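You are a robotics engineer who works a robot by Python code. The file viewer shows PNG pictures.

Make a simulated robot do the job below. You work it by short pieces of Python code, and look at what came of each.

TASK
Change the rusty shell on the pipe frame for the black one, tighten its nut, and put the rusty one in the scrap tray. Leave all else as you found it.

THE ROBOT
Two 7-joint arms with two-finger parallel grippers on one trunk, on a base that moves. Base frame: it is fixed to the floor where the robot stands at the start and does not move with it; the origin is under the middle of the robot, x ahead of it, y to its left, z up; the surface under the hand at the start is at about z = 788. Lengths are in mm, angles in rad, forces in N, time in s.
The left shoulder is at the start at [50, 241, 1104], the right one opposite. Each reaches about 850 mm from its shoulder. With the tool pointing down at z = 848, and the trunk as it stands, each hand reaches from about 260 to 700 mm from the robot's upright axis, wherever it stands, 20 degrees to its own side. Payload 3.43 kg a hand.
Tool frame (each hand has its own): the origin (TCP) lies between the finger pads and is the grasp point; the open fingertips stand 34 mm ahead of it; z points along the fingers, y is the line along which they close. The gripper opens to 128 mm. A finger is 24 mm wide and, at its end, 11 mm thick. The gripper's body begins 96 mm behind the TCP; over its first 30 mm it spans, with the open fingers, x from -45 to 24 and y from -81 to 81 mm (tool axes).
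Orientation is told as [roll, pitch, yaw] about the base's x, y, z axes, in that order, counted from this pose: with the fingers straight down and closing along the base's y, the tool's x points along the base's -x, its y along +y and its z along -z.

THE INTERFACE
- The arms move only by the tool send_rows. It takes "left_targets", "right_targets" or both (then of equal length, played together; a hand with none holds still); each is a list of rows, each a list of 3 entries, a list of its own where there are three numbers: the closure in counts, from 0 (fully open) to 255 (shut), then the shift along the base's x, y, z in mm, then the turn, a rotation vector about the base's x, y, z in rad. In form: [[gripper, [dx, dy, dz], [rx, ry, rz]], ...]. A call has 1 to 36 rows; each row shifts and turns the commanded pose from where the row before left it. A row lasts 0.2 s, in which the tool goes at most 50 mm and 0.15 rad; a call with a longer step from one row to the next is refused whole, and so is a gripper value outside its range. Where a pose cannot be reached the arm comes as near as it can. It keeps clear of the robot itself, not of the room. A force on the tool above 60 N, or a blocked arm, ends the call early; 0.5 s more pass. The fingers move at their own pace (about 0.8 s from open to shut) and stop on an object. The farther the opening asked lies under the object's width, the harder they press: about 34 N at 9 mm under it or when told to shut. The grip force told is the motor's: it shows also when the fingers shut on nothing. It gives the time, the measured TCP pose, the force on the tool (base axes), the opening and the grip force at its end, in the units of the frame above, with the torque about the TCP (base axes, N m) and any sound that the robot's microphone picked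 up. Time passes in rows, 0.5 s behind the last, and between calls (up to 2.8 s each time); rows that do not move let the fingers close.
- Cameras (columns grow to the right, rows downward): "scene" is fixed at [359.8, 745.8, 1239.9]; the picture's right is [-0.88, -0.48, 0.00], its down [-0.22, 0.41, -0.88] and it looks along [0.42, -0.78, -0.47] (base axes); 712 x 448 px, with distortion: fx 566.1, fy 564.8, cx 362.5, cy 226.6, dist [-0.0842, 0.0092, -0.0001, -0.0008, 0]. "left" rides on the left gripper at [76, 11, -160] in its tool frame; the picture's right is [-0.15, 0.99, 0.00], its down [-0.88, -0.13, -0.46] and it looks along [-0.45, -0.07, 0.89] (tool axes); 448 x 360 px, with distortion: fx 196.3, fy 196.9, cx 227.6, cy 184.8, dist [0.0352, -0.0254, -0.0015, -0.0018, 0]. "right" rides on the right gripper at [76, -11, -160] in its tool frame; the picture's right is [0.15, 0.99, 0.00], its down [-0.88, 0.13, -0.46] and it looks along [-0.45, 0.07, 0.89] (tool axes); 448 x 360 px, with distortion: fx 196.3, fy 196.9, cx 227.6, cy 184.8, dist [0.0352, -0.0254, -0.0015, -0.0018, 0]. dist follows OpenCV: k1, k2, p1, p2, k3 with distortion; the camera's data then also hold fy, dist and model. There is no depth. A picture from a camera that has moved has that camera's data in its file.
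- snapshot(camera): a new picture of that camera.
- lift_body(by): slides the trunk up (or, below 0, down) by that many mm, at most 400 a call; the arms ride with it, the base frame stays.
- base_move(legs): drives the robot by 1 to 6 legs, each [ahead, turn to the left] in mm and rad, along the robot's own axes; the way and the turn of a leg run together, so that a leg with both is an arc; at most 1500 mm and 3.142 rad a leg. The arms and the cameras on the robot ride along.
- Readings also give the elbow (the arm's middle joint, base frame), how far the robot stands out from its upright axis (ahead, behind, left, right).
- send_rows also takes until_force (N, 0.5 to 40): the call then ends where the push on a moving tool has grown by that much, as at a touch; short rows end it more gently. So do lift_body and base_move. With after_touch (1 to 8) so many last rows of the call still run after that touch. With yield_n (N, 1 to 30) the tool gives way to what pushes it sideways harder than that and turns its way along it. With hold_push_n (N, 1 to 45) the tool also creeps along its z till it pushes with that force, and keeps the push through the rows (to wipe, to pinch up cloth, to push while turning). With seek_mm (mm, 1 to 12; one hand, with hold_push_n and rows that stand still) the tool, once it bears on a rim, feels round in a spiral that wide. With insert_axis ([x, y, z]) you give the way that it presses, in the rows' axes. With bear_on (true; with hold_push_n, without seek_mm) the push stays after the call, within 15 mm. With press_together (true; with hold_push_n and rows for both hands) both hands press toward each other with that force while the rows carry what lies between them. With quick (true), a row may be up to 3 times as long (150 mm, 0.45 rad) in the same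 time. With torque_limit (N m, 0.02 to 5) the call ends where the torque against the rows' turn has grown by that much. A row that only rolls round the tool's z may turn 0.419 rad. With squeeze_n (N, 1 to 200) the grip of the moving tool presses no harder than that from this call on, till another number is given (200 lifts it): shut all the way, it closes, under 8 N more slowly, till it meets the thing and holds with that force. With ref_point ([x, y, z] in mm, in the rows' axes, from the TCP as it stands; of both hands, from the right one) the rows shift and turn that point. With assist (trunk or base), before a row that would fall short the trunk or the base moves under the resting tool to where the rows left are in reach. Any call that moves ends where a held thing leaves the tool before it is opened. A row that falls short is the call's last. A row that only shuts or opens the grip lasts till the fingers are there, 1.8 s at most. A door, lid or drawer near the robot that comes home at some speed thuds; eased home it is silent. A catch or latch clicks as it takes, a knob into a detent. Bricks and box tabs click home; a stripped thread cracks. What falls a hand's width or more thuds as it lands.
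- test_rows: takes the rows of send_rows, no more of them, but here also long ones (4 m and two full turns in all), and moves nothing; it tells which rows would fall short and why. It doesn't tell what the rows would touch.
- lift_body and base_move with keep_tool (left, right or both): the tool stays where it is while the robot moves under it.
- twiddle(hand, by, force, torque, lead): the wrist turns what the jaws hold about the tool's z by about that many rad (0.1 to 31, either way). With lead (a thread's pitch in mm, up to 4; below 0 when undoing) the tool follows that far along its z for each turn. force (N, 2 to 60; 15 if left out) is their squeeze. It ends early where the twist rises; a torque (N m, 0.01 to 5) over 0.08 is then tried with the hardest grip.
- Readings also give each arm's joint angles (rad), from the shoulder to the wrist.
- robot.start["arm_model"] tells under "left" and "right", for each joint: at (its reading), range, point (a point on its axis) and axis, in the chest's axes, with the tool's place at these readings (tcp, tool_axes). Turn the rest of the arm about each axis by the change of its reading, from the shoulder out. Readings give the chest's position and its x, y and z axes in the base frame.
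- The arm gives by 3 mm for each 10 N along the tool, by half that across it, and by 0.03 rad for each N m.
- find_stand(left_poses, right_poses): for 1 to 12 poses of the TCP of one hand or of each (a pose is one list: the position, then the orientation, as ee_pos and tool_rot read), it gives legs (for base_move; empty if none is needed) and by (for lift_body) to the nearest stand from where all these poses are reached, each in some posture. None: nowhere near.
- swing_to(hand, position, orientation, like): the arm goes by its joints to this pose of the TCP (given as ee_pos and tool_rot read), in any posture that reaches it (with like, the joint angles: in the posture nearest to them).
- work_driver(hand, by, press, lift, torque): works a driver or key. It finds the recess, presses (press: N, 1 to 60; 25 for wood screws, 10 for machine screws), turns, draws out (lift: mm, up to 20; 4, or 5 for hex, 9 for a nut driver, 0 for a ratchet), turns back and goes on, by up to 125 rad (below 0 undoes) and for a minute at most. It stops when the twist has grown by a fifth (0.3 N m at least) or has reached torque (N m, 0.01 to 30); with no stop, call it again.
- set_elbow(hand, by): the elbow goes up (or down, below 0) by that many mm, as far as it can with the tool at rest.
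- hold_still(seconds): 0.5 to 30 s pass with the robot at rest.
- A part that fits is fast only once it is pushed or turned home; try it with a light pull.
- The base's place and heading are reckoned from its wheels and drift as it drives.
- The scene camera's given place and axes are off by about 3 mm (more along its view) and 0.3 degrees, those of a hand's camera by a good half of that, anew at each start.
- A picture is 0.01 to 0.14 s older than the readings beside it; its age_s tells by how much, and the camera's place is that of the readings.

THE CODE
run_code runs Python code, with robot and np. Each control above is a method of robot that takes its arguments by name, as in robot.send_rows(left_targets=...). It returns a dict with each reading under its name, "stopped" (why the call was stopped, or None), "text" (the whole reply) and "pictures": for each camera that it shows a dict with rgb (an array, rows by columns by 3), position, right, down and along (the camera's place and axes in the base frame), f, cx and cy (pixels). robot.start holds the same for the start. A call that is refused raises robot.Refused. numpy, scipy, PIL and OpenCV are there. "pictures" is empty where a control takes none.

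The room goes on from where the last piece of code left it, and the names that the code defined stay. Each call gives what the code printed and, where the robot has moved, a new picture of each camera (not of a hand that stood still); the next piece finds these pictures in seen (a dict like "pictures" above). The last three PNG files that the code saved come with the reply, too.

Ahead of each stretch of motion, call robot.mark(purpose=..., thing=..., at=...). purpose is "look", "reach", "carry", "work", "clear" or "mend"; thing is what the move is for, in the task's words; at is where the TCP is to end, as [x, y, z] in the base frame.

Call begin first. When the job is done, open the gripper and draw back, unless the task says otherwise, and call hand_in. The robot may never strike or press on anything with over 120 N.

Request:
begin()

```text
The code runs in /workdir/runs/start0.
t: 0.0
left_ee_pos: [369.5, 240.5, 959.2]
left_tool_rot: [-0.001, 0.0, -0.001]
left_force: [0.1, -0.8, 0.9]
left_wrist_torque: [-0.01, 0.0, 0.0]
left_gripper_width: 128.2
left_gripper_force: 0.0
left_joint angles: [1.379, 0.958, -1.019, 2.124, 1.688, -1.963, 1.159]
left_elbow: [238.8, 486.3, 1078.6]
right_ee_pos: [564.7, -134.2, 1019.3]
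right_tool_rot: [0.0, 0.0, -0.001]
right_force: [0.7, -0.1, 0.8]
right_wrist_torque: [-0.01, 0.0, 0.05]
right_gripper_width: 128.3
right_gripper_force: 0.1
right_joint angles: [1.634, 0.272, -1.115, 1.058, 1.382, -2.011, 0.759]
right_elbow: [351.5, -306.5, 1130.3]
trunk travel left (down, up): [-275.0, 126.0]
robot x, y, heading: [1.3, 1.6, -0.001]
stands out: [613.0, 280.0, 554.0, 381.0]
chest position: [-0.3, 1.1, 1102.8]
chest axes: [[1.0, 0.0, 0.0], [0.0, 1.0, 0.0], [0.0, 0.0, 1.0]]
at 0 s; pictures: scene, right, left
```

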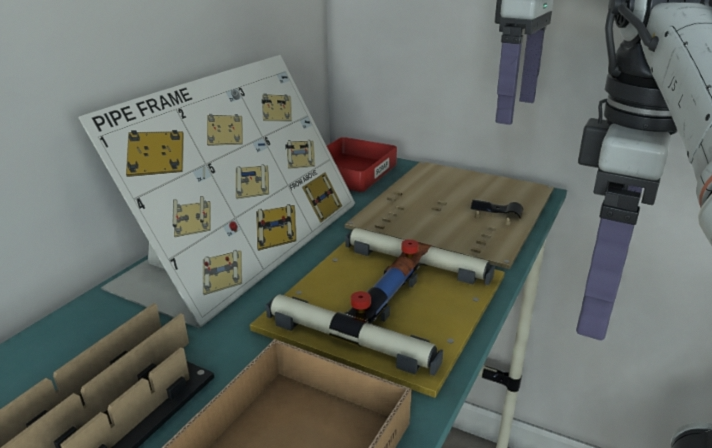

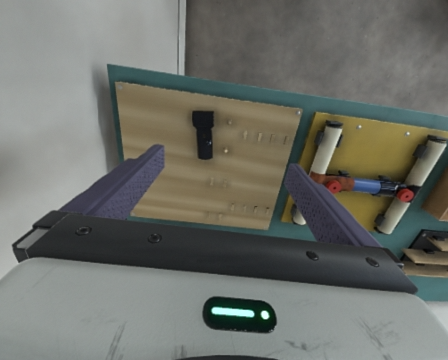

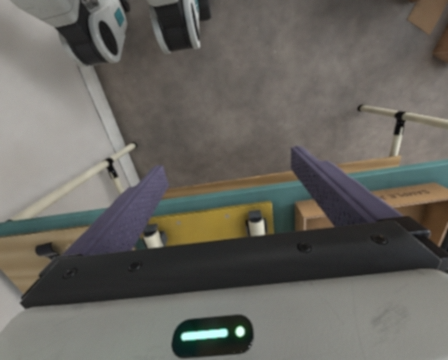

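```python
from PIL import Image
import cv2, json
print(robot.start.keys())
P=robot.start['pictures']
for k,v in P.items():
    print(k,{a:(b if a!='rgb' else b.shape) for a,b in v.items()})
def crop(img,x0,y0,x1,y1,s,name):
    c=img[y0:y1,x0:x1]
    c=cv2.resize(c,None,fx=s,fy=s,interpolation=cv2.INTER_CUBIC)
    Image.fromarray(c).save(name)
S=P['scene']['rgb']
crop(S,70,40,370,330,4,'a.png')
crop(S,240,130,580,410,4,'b.png')
crop(P['right']['rgb'],100,60,448,260,4,'c.png')
print(robot.start['arm_model'])
```

```text
dict_keys(['stopped', 'text', 't', 'left_ee_pos', 'left_tool_rot', 'left_force', 'left_wrist_torque', 'left_gripper_width', 'left_gripper_force', 'left_joint angles', 'left_elbow', 'right_ee_pos', 'right_tool_rot', 'right_force', 'right_wrist_torque', 'right_gripper_width', 'right_gripper_force', 'right_joint angles', 'right_elbow', 'trunk travel left (down, up)', 'robot x, y, heading', 'stands out', 'chest position', 'chest axes', 'pictures', 'arm_model'])
scene {'position': array([ 359.8,  745.8, 1239.9]), 'right': array([-0.8795, -0.4759,  0.    ]), 'down': array([-0.2237,  0.4134, -0.8827]), 'along': array([ 0.4201, -0.7763, -0.47  ]), 'f': 566.1, 'cx': 362.5, 'cy': 226.6, 'fy': 564.8, 'dist': array([-0.0842,  0.0092, -0.0001, -0.0008,  0.    ]), 'model': 'radial', 'age_s': 0.055, 'rgb': (448, 712, 3)}
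right {'position': array([ 487.9, -145. , 1179. ]), 'right': array([-0.1435,  0.9897, -0.    ]), 'down': array([0.881 , 0.1278, 0.4556]), 'along': array([ 0.4509,  0.0653, -0.8902]), 'f': 196.3, 'cx': 227.6, 'cy': 184.8, 'fy': 196.9, 'dist': array([ 0.0352, -0.0254, -0.0015, -0.0018,  0.    ]), 'model': 'radial', 'age_s': 0.05, 'rgb': (360, 448, 3)}
left {'position': array([ 292.7,  251.8, 1117.6]), 'right': array([ 1.461e-01,  9.893e-01, -7.000e-04]), 'down': array([ 0.8819, -0.13  ,  0.4532]), 'along': array([ 0.4482, -0.0667, -0.8915]), 'f': 196.3, 'cx': 227.6, 'cy': 184.8, 'fy': 196.9, 'dist': array([ 0.0352, -0.0254, -0.0015, -0.0018,  0.    ]), 'model': 'radial', 'age_s': 0.022, 'rgb': (360, 448, 3)}
{'left': {'at': [1.37881, 0.95836, -1.01857, 2.12441, 1.68773, -1.96332, 1.1596], 'range': [[-1.15192, 2.96706], [-0.40143, 2.56563], [-2.56563, 2.56563], [0.03491, 2.51327], [-2.86234, 2.86234], [-2.00713, 2.00713], [-3.00197, 3.00197]], 'point': [[50.0, 176.8, 0.0], [50.0, 241.2, 0.0], [102.5, 317.3, -10.2], [240.6, 485.0, -26.4], [294.0, 412.5, 12.5], [369.5, 239.8, 90.5], [369.5, 239.8, 35.5]], 'axis': [[0.0, -1.0, 0.0], [0.1909, 0.0, 0.9816], [-0.5642, -0.8183, 0.1097], [0.2588, -0.3015, -0.9177], [-0.3702, 0.8466, -0.3825], [-0.9163, -0.4005, 0.0004], [0.0003, 0.0002, 1.0]], 'slides': [False, False, False, False, False, False, False], 'tcp': [369.4, 239.8, -145.5], 'tool_axes': [[-1.0, -0.0009, 0.0003], [-0.0009, 1.0, -0.0002], [-0.0003, -0.0002, -1.0]]}, 'right': {'at': [1.63345, 0.27157, -1.11561, 1.05715, 1.38195, -2.0101, 0.75852], 'range': [[-1.15192, 2.96706], [-0.40143, 2.56563], [-2.56563, 2.56563], [0.03491, 2.51327], [-2.86234, 2.86234], [-2.00713, 2.00713], [-3.00197, 3.00197]], 'point': [[50.0, -176.7, 0.0], [50.0, -241.1, 0.0], [139.4, -266.1, 5.6],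 [352.3, -307.0, 27.8], [430.1, -260.5, 65.2], [564.3, -133.6, 151.9], [564.3, -133.6, 96.9]], 'axis': [[0.0, -1.0, 0.0], [0.0626, 0.0, -0.998], [0.9615, -0.2683, 0.0603], [-0.174, -0.4235, 0.889], [0.6579, 0.6218, 0.4249], [0.6871, -0.7266, -0.0005], [-0.0006, 0.0001, -1.0]], 'slides': [False, False, False, False, False, False, False], 'tcp': [564.2, -133.6, -84.1], 'tool_axes': [[-1.0, 0.0011, 0.0006], [0.0011, 1.0, 0.0001], [-0.0006, 0.0001, -1.0]]}}
at 0 s; pictures: a.png, b.png, c.png
```

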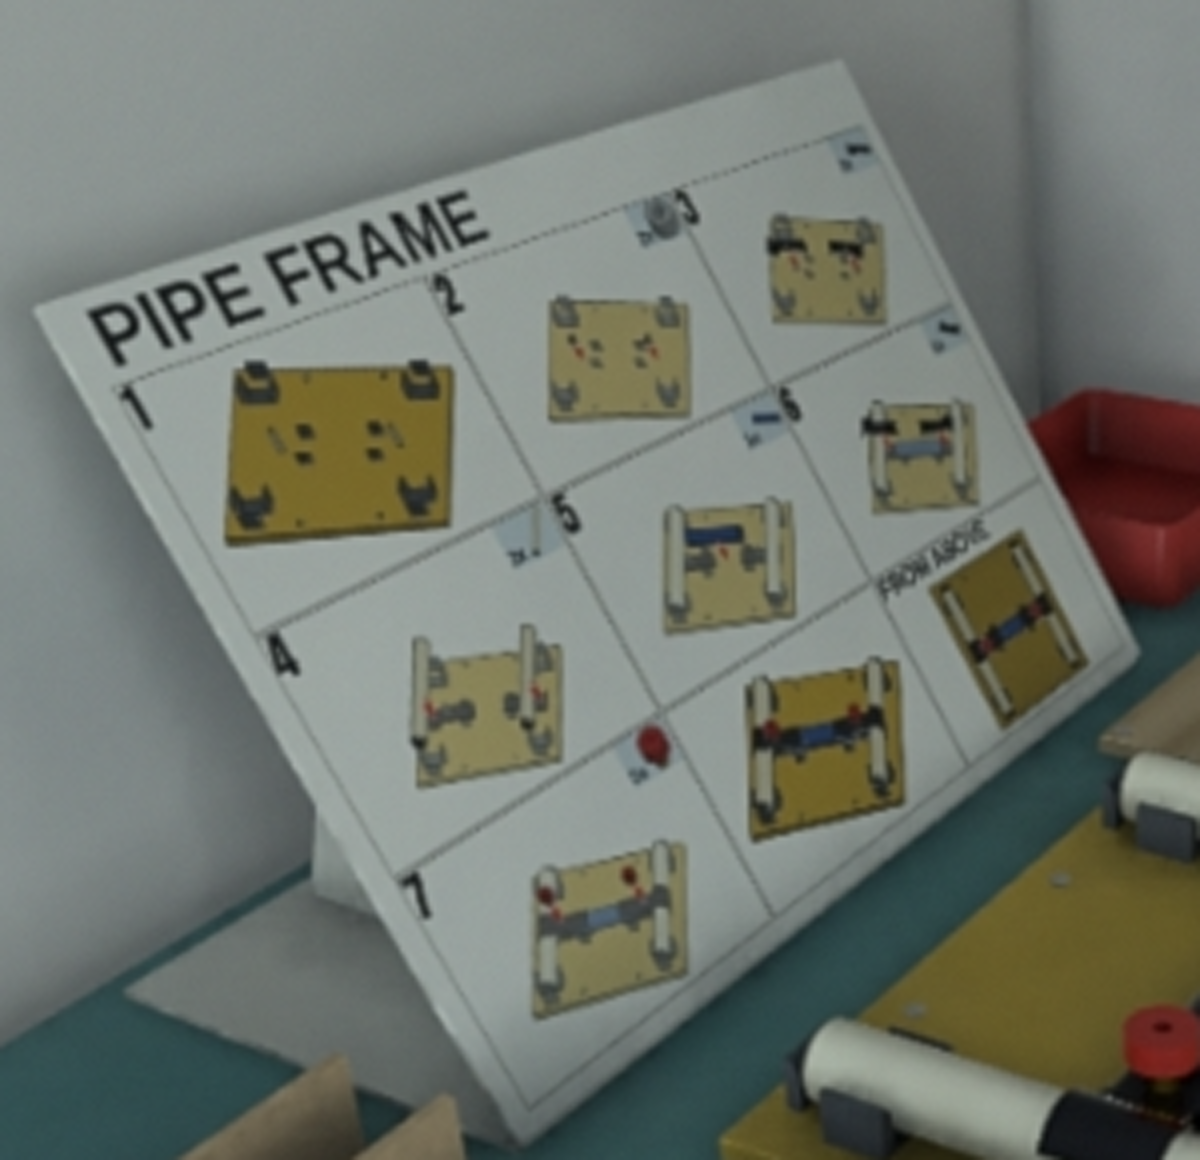

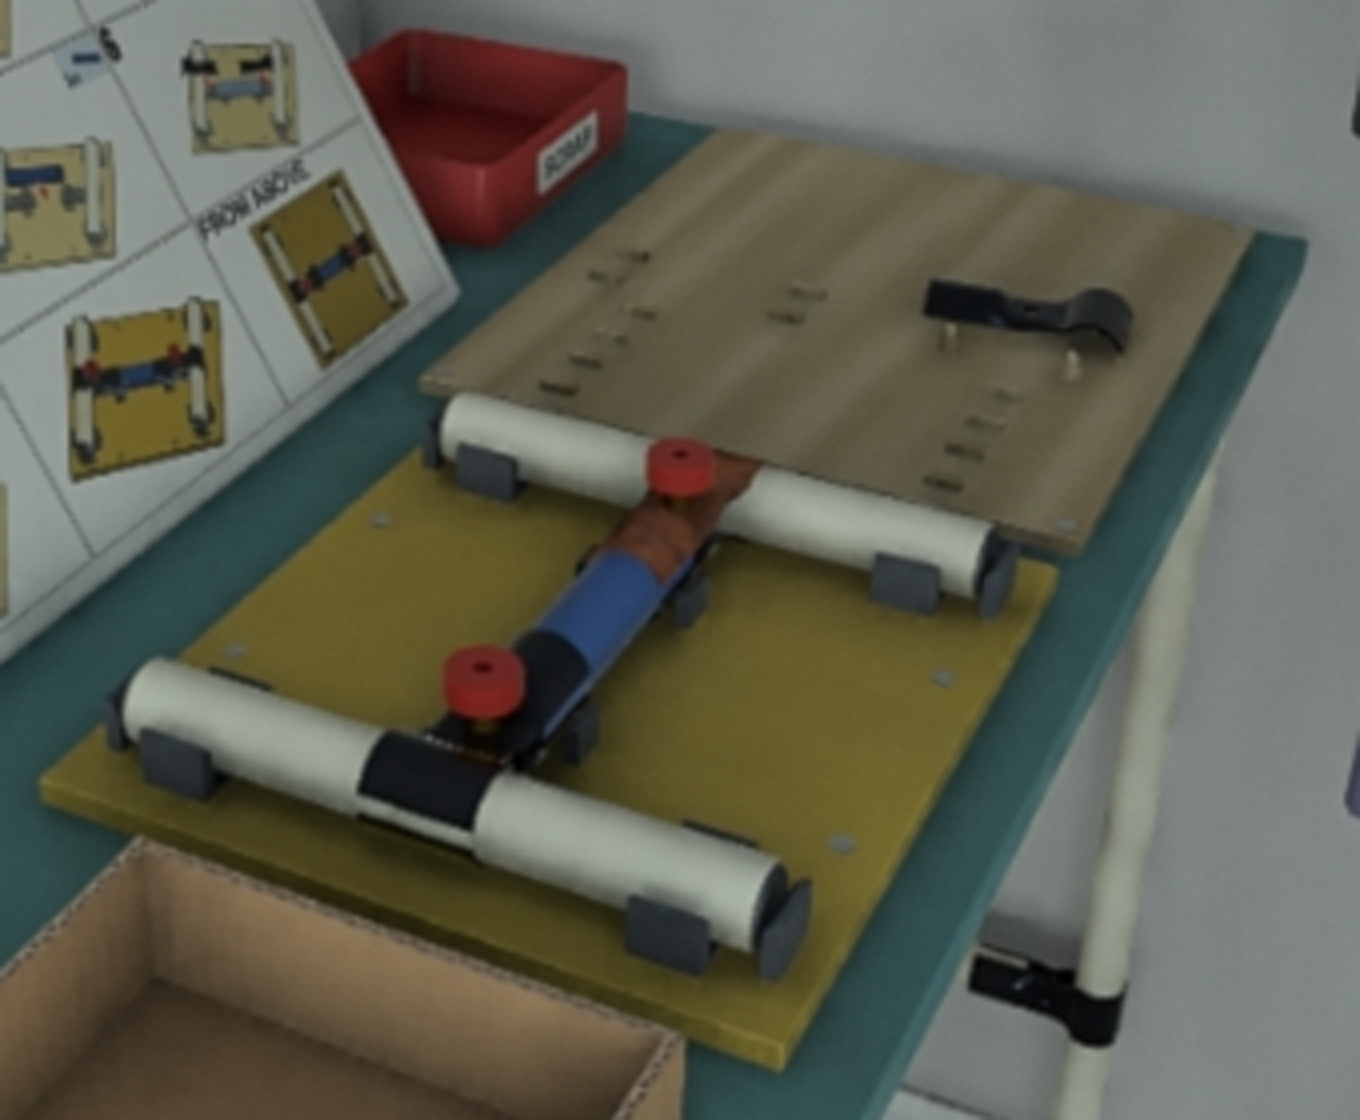

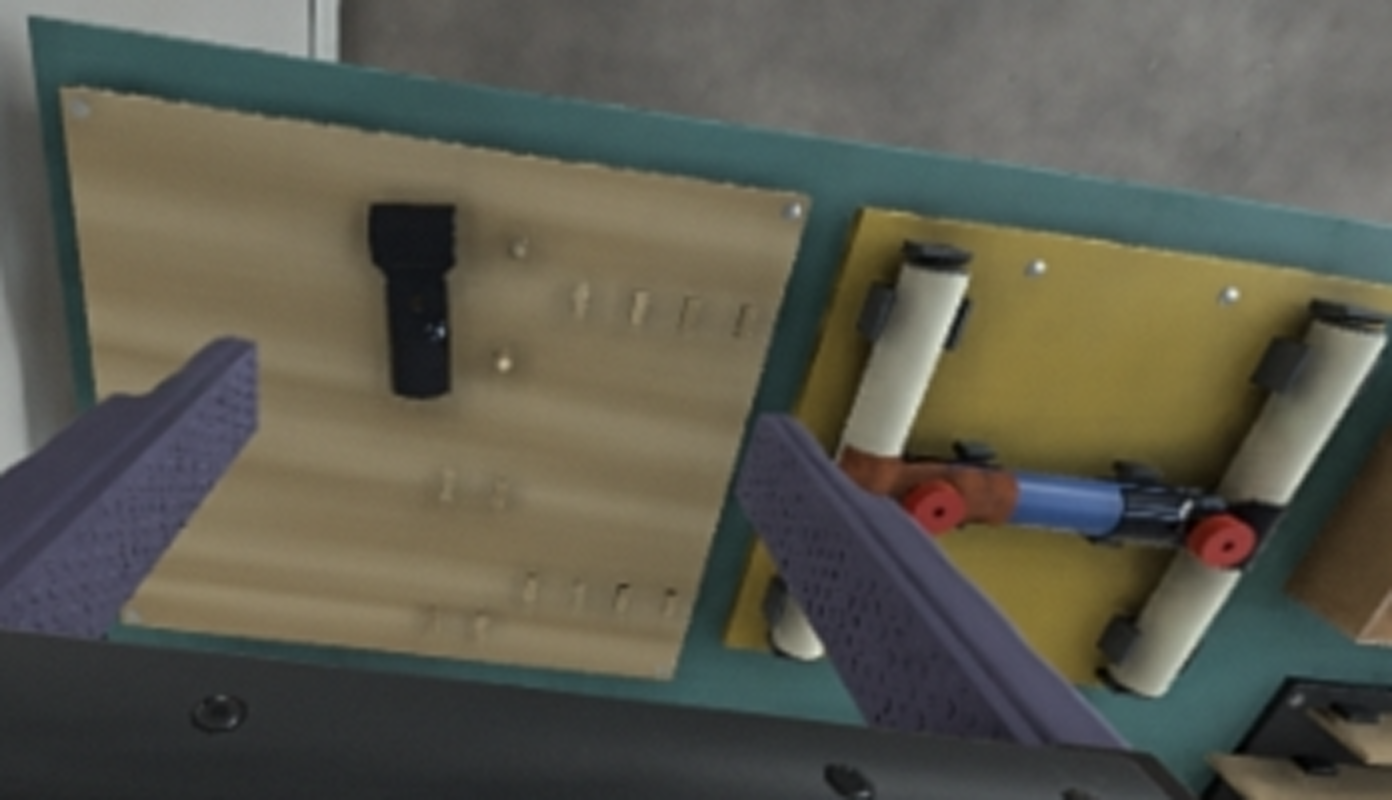

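```python
def Kof(p): return np.array([[p['f'],0,p['cx']],[0,p['fy'],p['cy']],[0,0,1.]])
def Rof(p): return np.array([p['right'],p['down'],p['along']],float)
def ray(p,u,v):
    n=cv2.undistortPointsIter(np.array([[[u,v]]],float),Kof(p),np.array(p['dist'],float),None,None,(cv2.TERM_CRITERIA_COUNT+cv2.TERM_CRITERIA_EPS,100,1e-9))[0,0]
    d=Rof(p).T@np.array([n[0],n[1],1.]); return np.array(p['position'],float),d/np.linalg.norm(d)
def atz(p,u,v,z):
    o,d=ray(p,u,v); return o+d*(z-o[2])/d[2]
def proj(p,X):
    X=np.atleast_2d(np.array(X,float)); c=(Rof(p)@(X-p['position']).T).T
    uv,_=cv2.projectPoints(c,np.zeros(3),np.zeros(3),Kof(p),np.array(p['dist'],float)); return uv[:,0]
def tri(*obs):
    A=np.zeros((3,3));b=np.zeros(3);rs=[]
    for p,u,v in obs:
        o,d=ray(p,u,v);M=np.eye(3)-np.outer(d,d);A+=M;b+=M@o;rs.append((o,M))
    X=np.linalg.solve(A,b); return X,[round(float(np.linalg.norm(M@(X-o))),1) for o,M in rs]
np.set_printoptions(precision=2,suppress=True)
S0=P['scene'];R0=P['right'];L0=P['left']
def sb(x,y): return (S0,240+(x+.5)/4-.5,130+(y+.5)/4-.5)
def rc(x,y): return (R0,100+(x+.5)/4-.5,60+(y+.5)/4-.5)
print('nutR',tri(sb(681,454),rc(939,512)))
print('nutL',tri(sb(483,667),rc(1229,546)))
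print('screw1',tri(sb(942,679),rc(1037,267)))
print('screw2',tri(sb(842,844),rc(1230,294)))
print('boardscrew',tri(sb(1067,526),rc(794,211)))
print('boardcorner far',tri(sb(1256,229),rc(61,88)))
print('boardcorner 3',tri(sb(420,380),rc(673,680)))
print('yellow corner',tri(sb(1058,570),rc(863,209)))
print('peg1',tri(sb(1072,353),rc(519,245)))
print('peg2',tri(sb(949,328),rc(504,361)))
print('table corner',tri(sb(1306,241),rc(29,17)))
for nm,q in dict(a=(405,32),b=(626,66),c=(485,168)).items():
    print(nm,[atz(*sb(*q),z) for z in (820,830,840)])
print(atz(*sb(487,246),788),atz(*sb(626,140),788))
crop(S,455,185,535,230,14,'a.png')
crop(S,375,225,455,300,14,'b.png')
crop(R0['rgb'],180,100,245,170,14,'c.png')
```

```text
nutR (array([637.69,  89.34, 835.24]), [0.4, 0.4])
nutL (array([635.9 , 240.94, 835.64]), [0.1, 0.1])
screw1 (array([525.35, 115.37, 789.5 ]), [0.3, 0.3])
screw2 (array([524.08, 214.56, 789.86]), [0.5, 0.5])
boardscrew (array([516.6 ,  -7.14, 787.51]), [0.3, 0.3])
boardcorner far (array([ 513.97, -342.57,  781.97]), [1.5, 1.5])
boardcorner 3 (array([797.39,   3.24, 785.92]), [1.0, 1.0])
yellow corner (array([511.17,  24.62, 787.11]), [0.5, 0.5])
peg1 (array([ 549.62, -132.68,  797.13]), [1.0, 1.0])
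peg2 (array([ 605.25, -132.01,  796.31]), [0.5, 0.5])
table corner (array([ 489.53, -356.44,  775.02]), [0.5, 0.5])
a [array([ 980.87, -299.79,  820.  ]), array([ 966.08, -274.89,  830.  ]), array([ 951.29, -249.99,  840.  ])]
b [array([ 847.7 , -308.51,  820.  ]), array([ 836.08, -283.4 ,  830.  ]), array([ 824.46, -258.29,  840.  ])]
c [array([ 845.74, -145.58,  820.  ]), array([ 834.16, -124.35,  830.  ]), array([ 822.59, -103.12,  840.  ])]
[ 834.99 -127.75  788.  ] [ 835.14 -284.02  788.  ]
at 0 s; pictures: a.png, b.png, c.png
```

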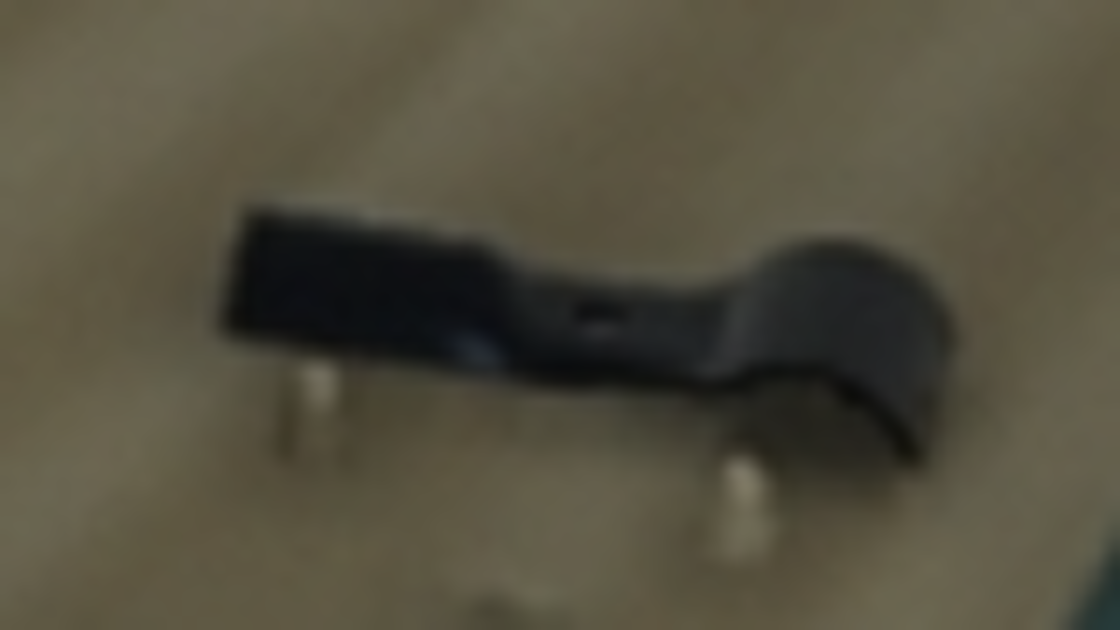

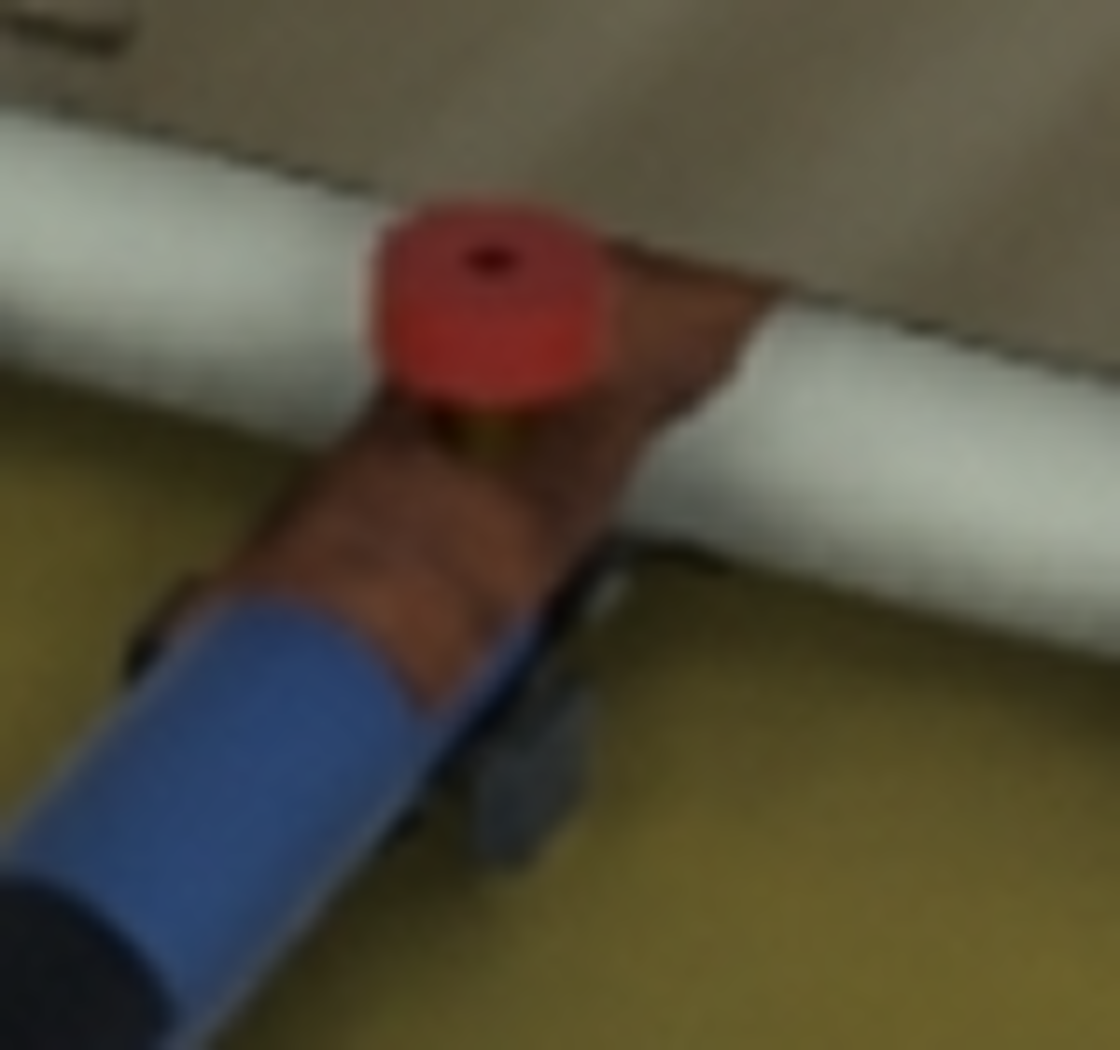

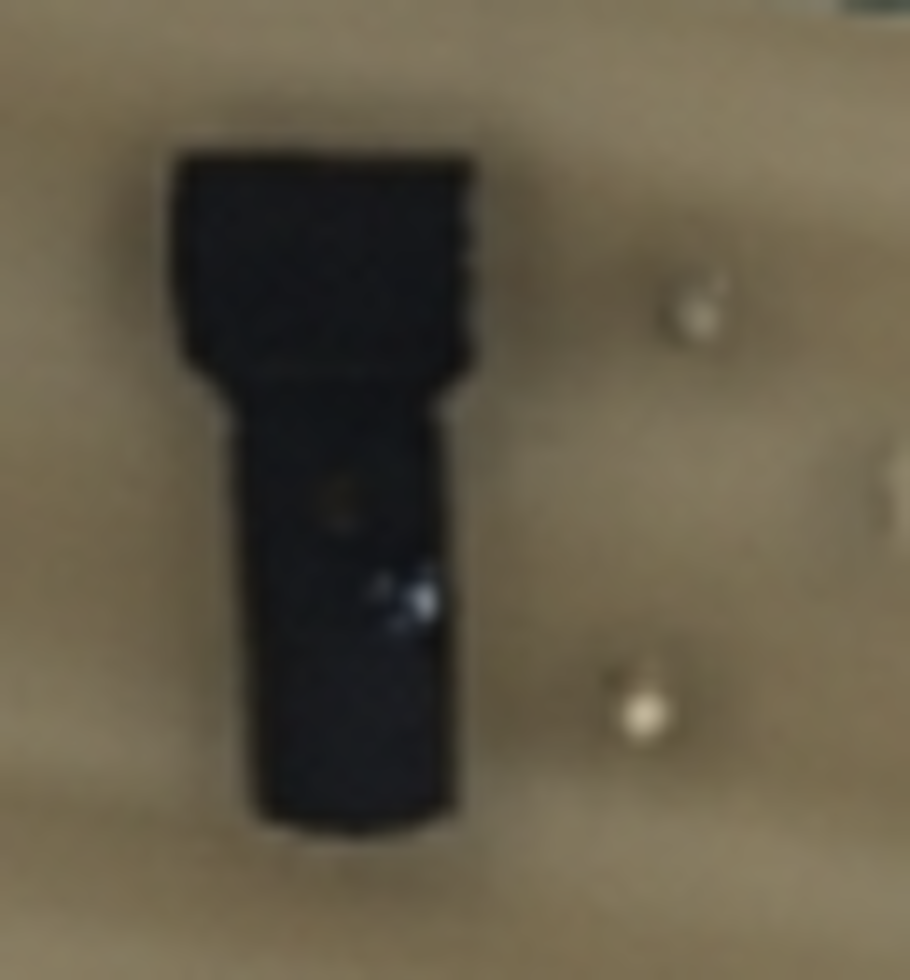

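```python
def snap(cam,n=6):
    ims=[]
    for i in range(n):
        r=robot.snapshot(camera=cam); p=r['pictures'][cam]; ims.append(p['rgb'].astype(float))
    p=dict(p); p['rgb']=np.clip(np.mean(ims,0)+.5,0,255).astype(np.uint8); p['f32']=np.mean(ims,0); return p
import time
t=time.time()
S0=snap('scene');R0=snap('right');L0=snap('left')
print(time.time()-t)
for q in [(105,63),(180,52),(197,45),(125,40)]:
    print(q,[atz(L0,*q,z) for z in (0,100,200)])
for q in [(132,147),(108,162),(122,190),(361,108),(401,116),(394,155)]:
    print(q,[atz(L0,*q,z) for z in (0,100,200)])
crop(L0['rgb'],0,0,448,280,3,'a.png')
crop(S0['rgb'],0,0,712,448,2,'b.png')
print(robot.find_stand(left_poses=[[637.7,89.3,860,0,0,0],[637.7,89.3,860,0,0,-1.0]],right_poses=[[637.7,120,845,0,0,1.57],[610,-175,825,0,0,0],[890,-200,830,0,0,1.57]]))
print(robot.find_stand(right_poses=[[890,-200,830,0,0,1.57]]))
print(robot.find_stand(right_poses=[[870,-200,830,0,-0.5,0]]))
print(robot.find_stand(right_poses=[[637.7,120,845,0,0,1.57]]))
```

```text
6.148320913314819
(105, 63) [array([ 122.83, -317.75,    0.  ]), array([ 138.03, -266.79,  100.  ]), array([ 153.23, -215.82,  200.  ])]
(180, 52) [array([131.03,  49.33,   0.  ]), array([145.49,  67.45, 100.  ]), array([159.96,  85.57, 200.  ])]
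(197, 45) [array([116.09, 134.38,   0.  ]), array([131.89, 144.89, 100.  ]), array([147.69, 155.39, 200.  ])]
(125, 40) [array([  50.52, -188.69,    0.  ]), array([  72.19, -149.27,  100.  ]), array([  93.86, -109.86,  200.  ])]
(132, 147) [array([ 533.49, -341.39,    0.  ]), array([ 511.95, -288.32,  100.  ]), array([ 490.4 , -235.24,  200.  ])]
(108, 162) [array([ 600.88, -514.99,    0.  ]), array([ 573.3 , -446.38,  100.  ]), array([ 545.73, -377.77,  200.  ])]
(122, 190) [array([ 793.45, -506.79,    0.  ]), array([ 748.64, -438.91,  100.  ]), array([ 703.83, -371.04,  200.  ])]
(361, 108) [array([509.67, 932.53,   0.  ]), array([490.26, 871.62, 100.  ]), array([470.84, 810.71, 200.  ])]
(401, 116) [array([ 582.77, 1153.3 ,    0.  ]), array([ 556.81, 1072.64,  100.  ]), array([530.86, 991.97, 200.  ])]
(394, 155) [array([ 804.96, 1165.63,    0.  ]), array([ 759.13, 1083.86,  100.  ]), array([ 713.29, 1002.1 ,  200.  ])]
{'stopped': None, 'text': 'legs: [[0.0, -0.244], [309.2, 0.0], [0.0, 0.506]]\nby: 0.0', 'legs': [[0.0, -0.244], [309.2, 0.0], [0.0, 0.506]], 'by': 0.0, 'pictures': {}}
{'stopped': None, 'text': 'legs: [[300.0, 0.0], [0.0, 0.262]]\nby: 0.0', 'legs': [[300.0, 0.0], [0.0, 0.262]], 'by': 0.0, 'pictures': {}}
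{'stopped': None, 'text': 'legs: [[225.0, 0.0]]\nby: 0.0', 'legs': [[225.0, 0.0]], 'by': 0.0, 'pictures': {}}
{'stopped': None, 'text': 'legs: [[0.0, 0.785], [212.1, 0.0], [0.0, -0.785]]\nby: 0.0', 'legs': [[0.0, 0.785], [212.1, 0.0], [0.0, -0.785]], 'by': 0.0, 'pictures': {}}
at 0 s; pictures: scene, a.png, b.png
```

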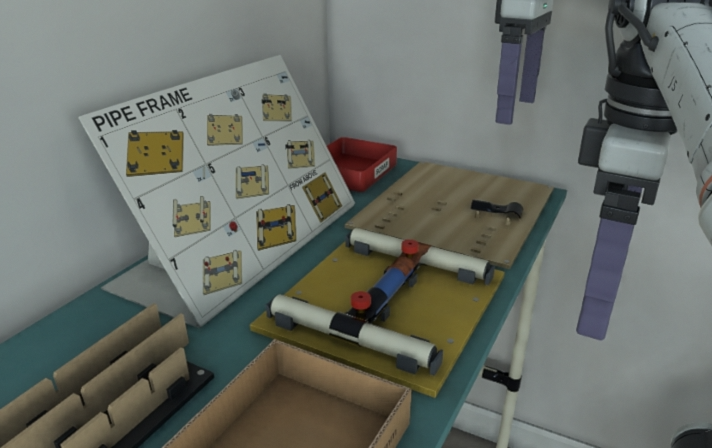

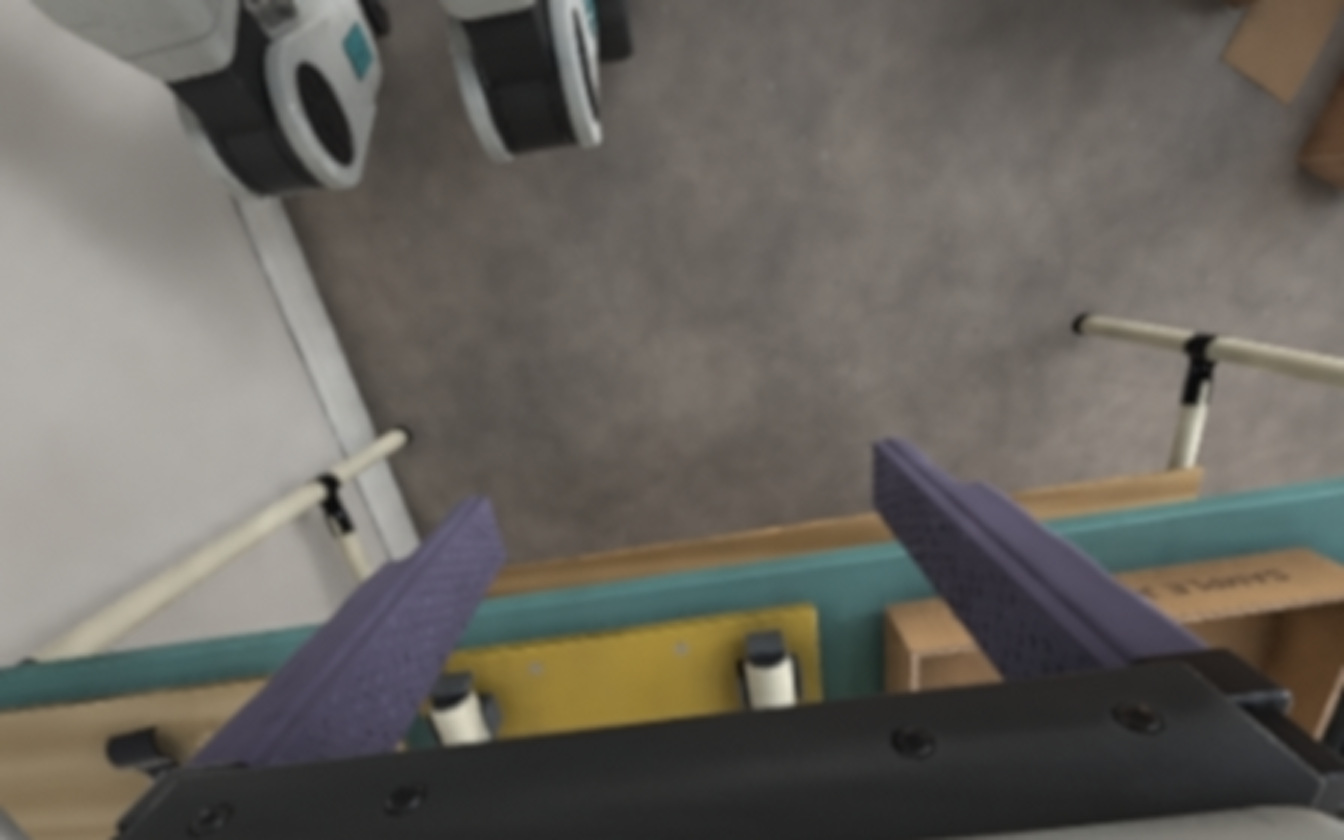

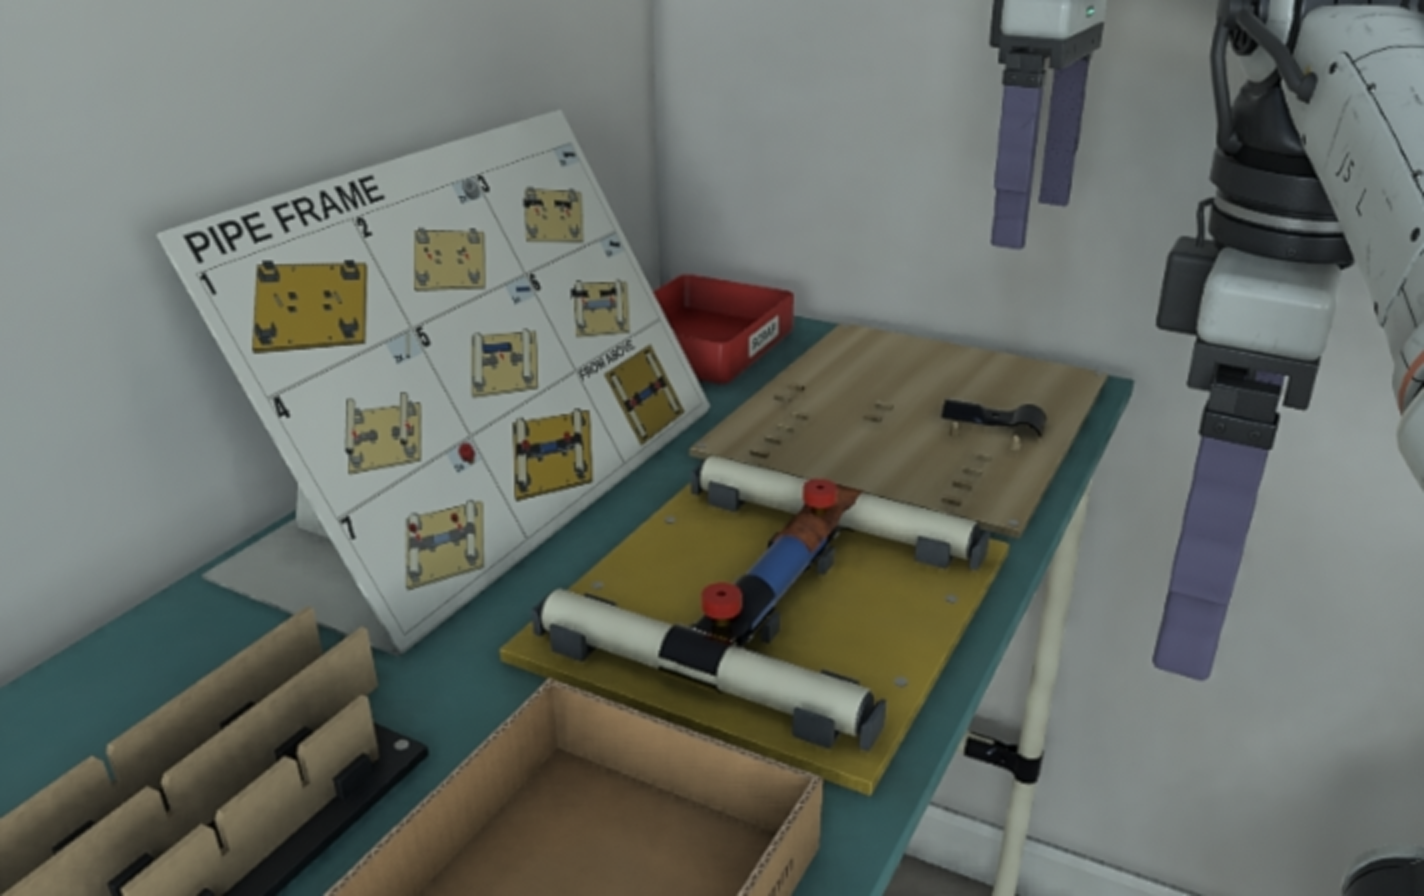

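```python
def la(x,y): return (L0,(x+.5)/3-.5,(y+.5)/3-.5)
def s2(x,y): return (S0,(x+.5)/2-.5,(y+.5)/2-.5)
print('skirt',[atz(*la(*q),0) for q in [(282,205),(330,330),(375,435),(420,540)]])
print('skirt R',[atz(*rc(*q),0) for q in [(340,5),(338,55)]], atz(R0,186,5,0))
print('skirt S',[atz(*s2(*q),0) for q in [(910,858),(985,885)]])
print('sign bottom',[atz(*s2(*q),778) for q in [(402,652),(709,412)]])
def aty(p,u,v,y):
    o,d=ray(p,u,v); return o+d*(y-o[1])/d[1]
def atx(p,u,v,x):
    o,d=ray(p,u,v); return o+d*(x-o[0])/d[0]
a=atz(*s2(402,652),778);b=atz(*s2(709,412),778)
print('sign top',aty(*s2(157,233),a[1]),aty(*s2(561,110),b[1]))
print('knee?',tri(la(322,112),s2(1400,880)))
print('tray',[atz(*s2(*q),778) for q in [(722,383),(792,332)]])
print('shelf',[atz(*la(1200,468),z) for z in (200,400,600,700)])
from scipy.spatial.transform import Rotation as Rot
AM=robot.start['arm_model']
def fk(h,q):
    m=AM[h]; R=np.eye(3); t=np.zeros(3); pts=[]
    for i in range(7):
        p=np.array(m['point'][i]); a=np.array(m['axis'][i]); a=a/np.linalg.norm(a)
        pts.append(R@p+t)
        Ri=Rot.from_rotvec(a*(q[i]-m['at'][i])).as_matrix()
        t=t+R@(p-Ri@p); R=R@Ri
    return R@np.array(m['tcp'])+t, R@np.array(m['tool_axes']).T, np.array(pts)
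print(fk('right',AM['right']['at']))
r=robot.test_rows(right_targets=[[0,[-150,-150,-190],[0,0,0.1]]]); print(r)
r=robot.test_rows(right_targets=[[0,[70,250,-170],[0,0,1.57]]]); print(r)
r=robot.test_rows(right_targets=[[0,[300,-60,-170],[0,-.8,0]]]); print(r)
r=robot.test_rows(left_targets=[[0,[268,-151,-100],[0,0,0]]]); print(r)
```

```text
skirt [array([ 134.5 , -380.84,    0.  ]), array([ 325.04, -383.17,    0.  ]), array([ 514.66, -377.54,    0.  ]), array([ 739.29, -370.67,    0.  ])]
skirt R [array([ 422.61, -373.3 ,    0.  ]), array([ 477.57, -373.74,    0.  ])] [ 205.88 -376.04    0.  ]
skirt S [array([ 663.46, -360.29,    0.  ]), array([ 554.83, -362.54,    0.  ])]
sign bottom [array([827.3 , 328.52, 778.  ]), array([825.68, -82.75, 778.  ])]
sign top [ 982.71  328.52 1040.65] [ 973.83  -82.75 1042.18]
knee? (array([172.27,  -1.85, 568.93]), [9.5, 9.5])
tray [array([ 846.3 , -145.97,  778.  ]), array([ 843.54, -300.44,  778.  ])]
shelf [array([ 720.86, 1030.25,  200.  ]), array([627.54, 860.58, 400.  ]), array([534.22, 690.91, 600.  ]), array([487.56, 606.07, 700.  ])]
(array([ 564.2, -133.6,  -84.1]), array([[-1.,  0., -0.],
       [ 0.,  1.,  0.],
       [ 0.,  0., -1.]]), array([[  50. , -176.7,    0. ],
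       [  50. , -241.1,    0. ],
       [ 139.4, -266.1,    5.6],
       [ 352.3, -307. ,   27.8],
       [ 430.1, -260.5,   65.2],
       [ 564.3, -133.6,  151.9],
       [ 564.3, -133.6,   96.9]]))
{'stopped': None, 'text': 'every row is in reach', 'every row is in reach': '', 'pictures': {}}
{'stopped': None, 'text': "right hand would fall short: row 1 (row 1: the arm would meet the robot's body; short by 134.0 mm and 0.681 rad; no clear posture reaches the last pose from here; it does with the base 200.0 mm ahead and 0.0 to the left; with assist the robot looks for a place from which the rows are in reach)", 'right hand would fall short': "row 1 (row 1: the arm would meet the robot's body; short by 134.0 mm and 0.681 rad; no clear posture reaches the last pose from here; it does with the base 200.0 mm ahead and 0.0 to the left; with assist the robot looks for a place from which the rows are in reach)", 'pictures': {}}
{'stopped': None, 'text': 'right hand would fall short: row 1 (row 1: the arm is stretched; short by 80.0 mm and 0.192 rad; no clear posture reaches the last pose from here; it does with the base 100.0 mm ahead and 0.0 to the left; with assist the robot looks for a place from which the rows are in reach)', 'right hand would fall short': 'row 1 (row 1: the arm is stretched; short by 80.0 mm and 0.192 rad; no clear posture reaches the last pose from here; it does with the base 100.0 mm ahead and 0.0 to the left; with assist the robot looks for a place from which the rows are in reach)', 'pictures': {}}
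{'stopped': None, 'text': 'every row is in reach', 'every row is in reach': '', 'pictures': {}}
at 0 s; pictures: scene
```

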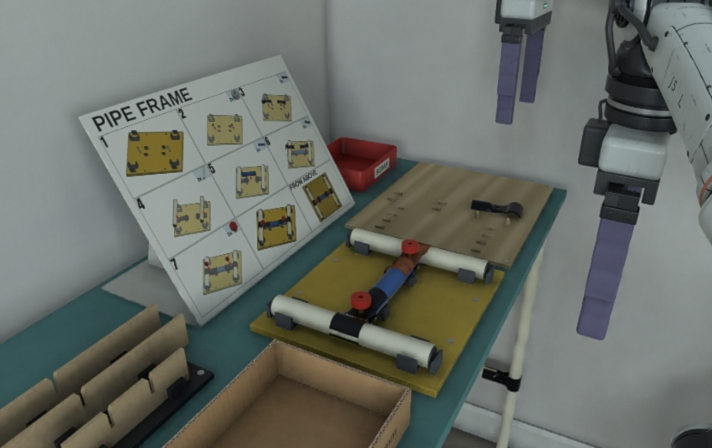

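```python
crop(L0['rgb'],0,0,240,90,6,'a.png')
for nm,q in dict(kneecap_c=(322,112),kneefront_near=(345,188),kneefront_far=(240,195),thigh1=(170,85),thigh0=(40,0),ankle_near=(590,145),ankle_far=(503,160),wheel=(625,55)).items():
    print(nm,[aty(*la(*q),y)[[0,2]] for y in (-80,-50,0,50,80)])
print('scene knee',[aty(*s2(1400,880),y) for y in (-50,0,50,80)])
print('scene knee front',[aty(*s2(1343,885),y) for y in (-50,0,50,80)])
print('scene edge',[aty(S0,711,v,0) for v in (200,250,300,350,400)])
print('corner',[aty(*s2(657,150),y) for y in (-380,-390,-400,-420)])
print('table back',[atz(*s2(*q),778) for q in [(0,688),(290,515),(800,320),(1133,381),(885,890)]])
from scipy.optimize import least_squares
R_DOWN=np.diag([-1.,1,-1])
def Rtool(rpy): return Rot.from_euler('xyz',rpy).as_matrix()@R_DOWN
def Rz(a): return Rot.from_euler('z',a).as_matrix()
def ik_family(h,stand,cz,pos,R,q3s=np.linspace(-2.2,0.3,26)):
    c=np.array([stand[0],stand[1],cz]);B=Rz(stand[2])
    p=B.T@(np.array(pos)-c);Rr=B.T@R
    rg=np.array(AM[h]['range']);out=[];q0=np.array(AM['left']['at'])
    for q3 in q3s:
        idx=[0,1,3,4,5,6]
        def f(x):
            q=np.zeros(7);q[idx]=x;q[2]=q3
            t,Rq,_=fk(h,q)
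            return np.r_[t-p,200*Rot.from_matrix(Rq@Rr.T).as_rotvec()]
        s=least_squares(f,np.clip(q0[idx],rg[idx,0]+.01,rg[idx,1]-.01),bounds=(rg[idx,0],rg[idx,1]),max_nfev=40)
        if s.cost<1:
            q=np.zeros(7);q[idx]=s.x;q[2]=q3
            out.append((q,B@fk(h,q)[2][3]+c))
    return out
```

```text
kneecap_c [array([122.8 , 401.41]), array([138.16, 466.16]), array([163.76, 574.09]), array([189.37, 682.01]), array([204.73, 746.77])]
kneefront_near [array([187.43, 408.03]), array([196.95, 472.19]), array([212.81, 579.12]), array([228.68, 686.04]), array([238.19, 750.2 ])]
kneefront_far [array([205.92, 582.81]), array([213.77, 631.16]), array([226.84, 711.75]), array([239.92, 792.34]), array([247.77, 840.69])]
thigh1 [array([141.11, 612.1 ]), array([154.82, 657.8 ]), array([177.66, 733.98]), array([200.5 , 810.15]), array([214.21, 855.86])]
thigh0 [array([111.71, 701.87]), array([128.07, 739.46]), array([155.35, 802.11]), array([182.62, 864.76]), array([198.99, 902.35])]
ankle_near [array([ -154.72, -1896.75]), array([ -114.27, -1624.2 ]), array([  -46.84, -1169.96]), array([  20.58, -715.72]), array([  61.03, -443.17])]
ankle_far [array([  82.51, -295.11]), array([ 101.51, -167.37]), array([133.19,  45.51]), array([164.86, 258.4 ]), array([183.87, 386.13])]
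wheel [array([-1543.02, -6620.7 ]), array([-1377.04, -5921.04]), array([-1100.41, -4754.93]), array([ -823.78, -3588.82]), array([ -657.8 , -2889.15])]
scene knee [array([170.14, -50.  , 523.96]), array([182.06,   0.  , 568.94]), array([193.97,  50.  , 613.92]), array([201.12,  80.  , 640.91])]
scene knee front [array([207.83, -50.  , 499.54]), array([217.38,   0.  , 546.06]), array([226.93,  50.  , 592.57]), array([232.66,  80.  , 620.48])]
scene edge [array([271.83,   0.  , 950.35]), array([254.3 ,   0.  , 883.22]), array([234.9 ,   0.  , 811.14]), array([213.33,  -0.  , 733.3 ]), array([189.23,   0.  , 648.68])]
corner [array([1059.64, -380.  ,  936.97]), array([1065.86, -390.  ,  934.28]), array([1072.08, -400.  ,  931.59]), array([1084.51, -420.  ,  926.21])]
table back [array([1029.42,  486.76,  778.  ]), array([1028.07,  239.51,  778.  ]), array([ 851.14, -337.26,  778.  ]), array([ 487.67, -347.74,  778.  ]), array([476.7 , 359.57, 778.  ])]
at 0 s; pictures: a.png
```

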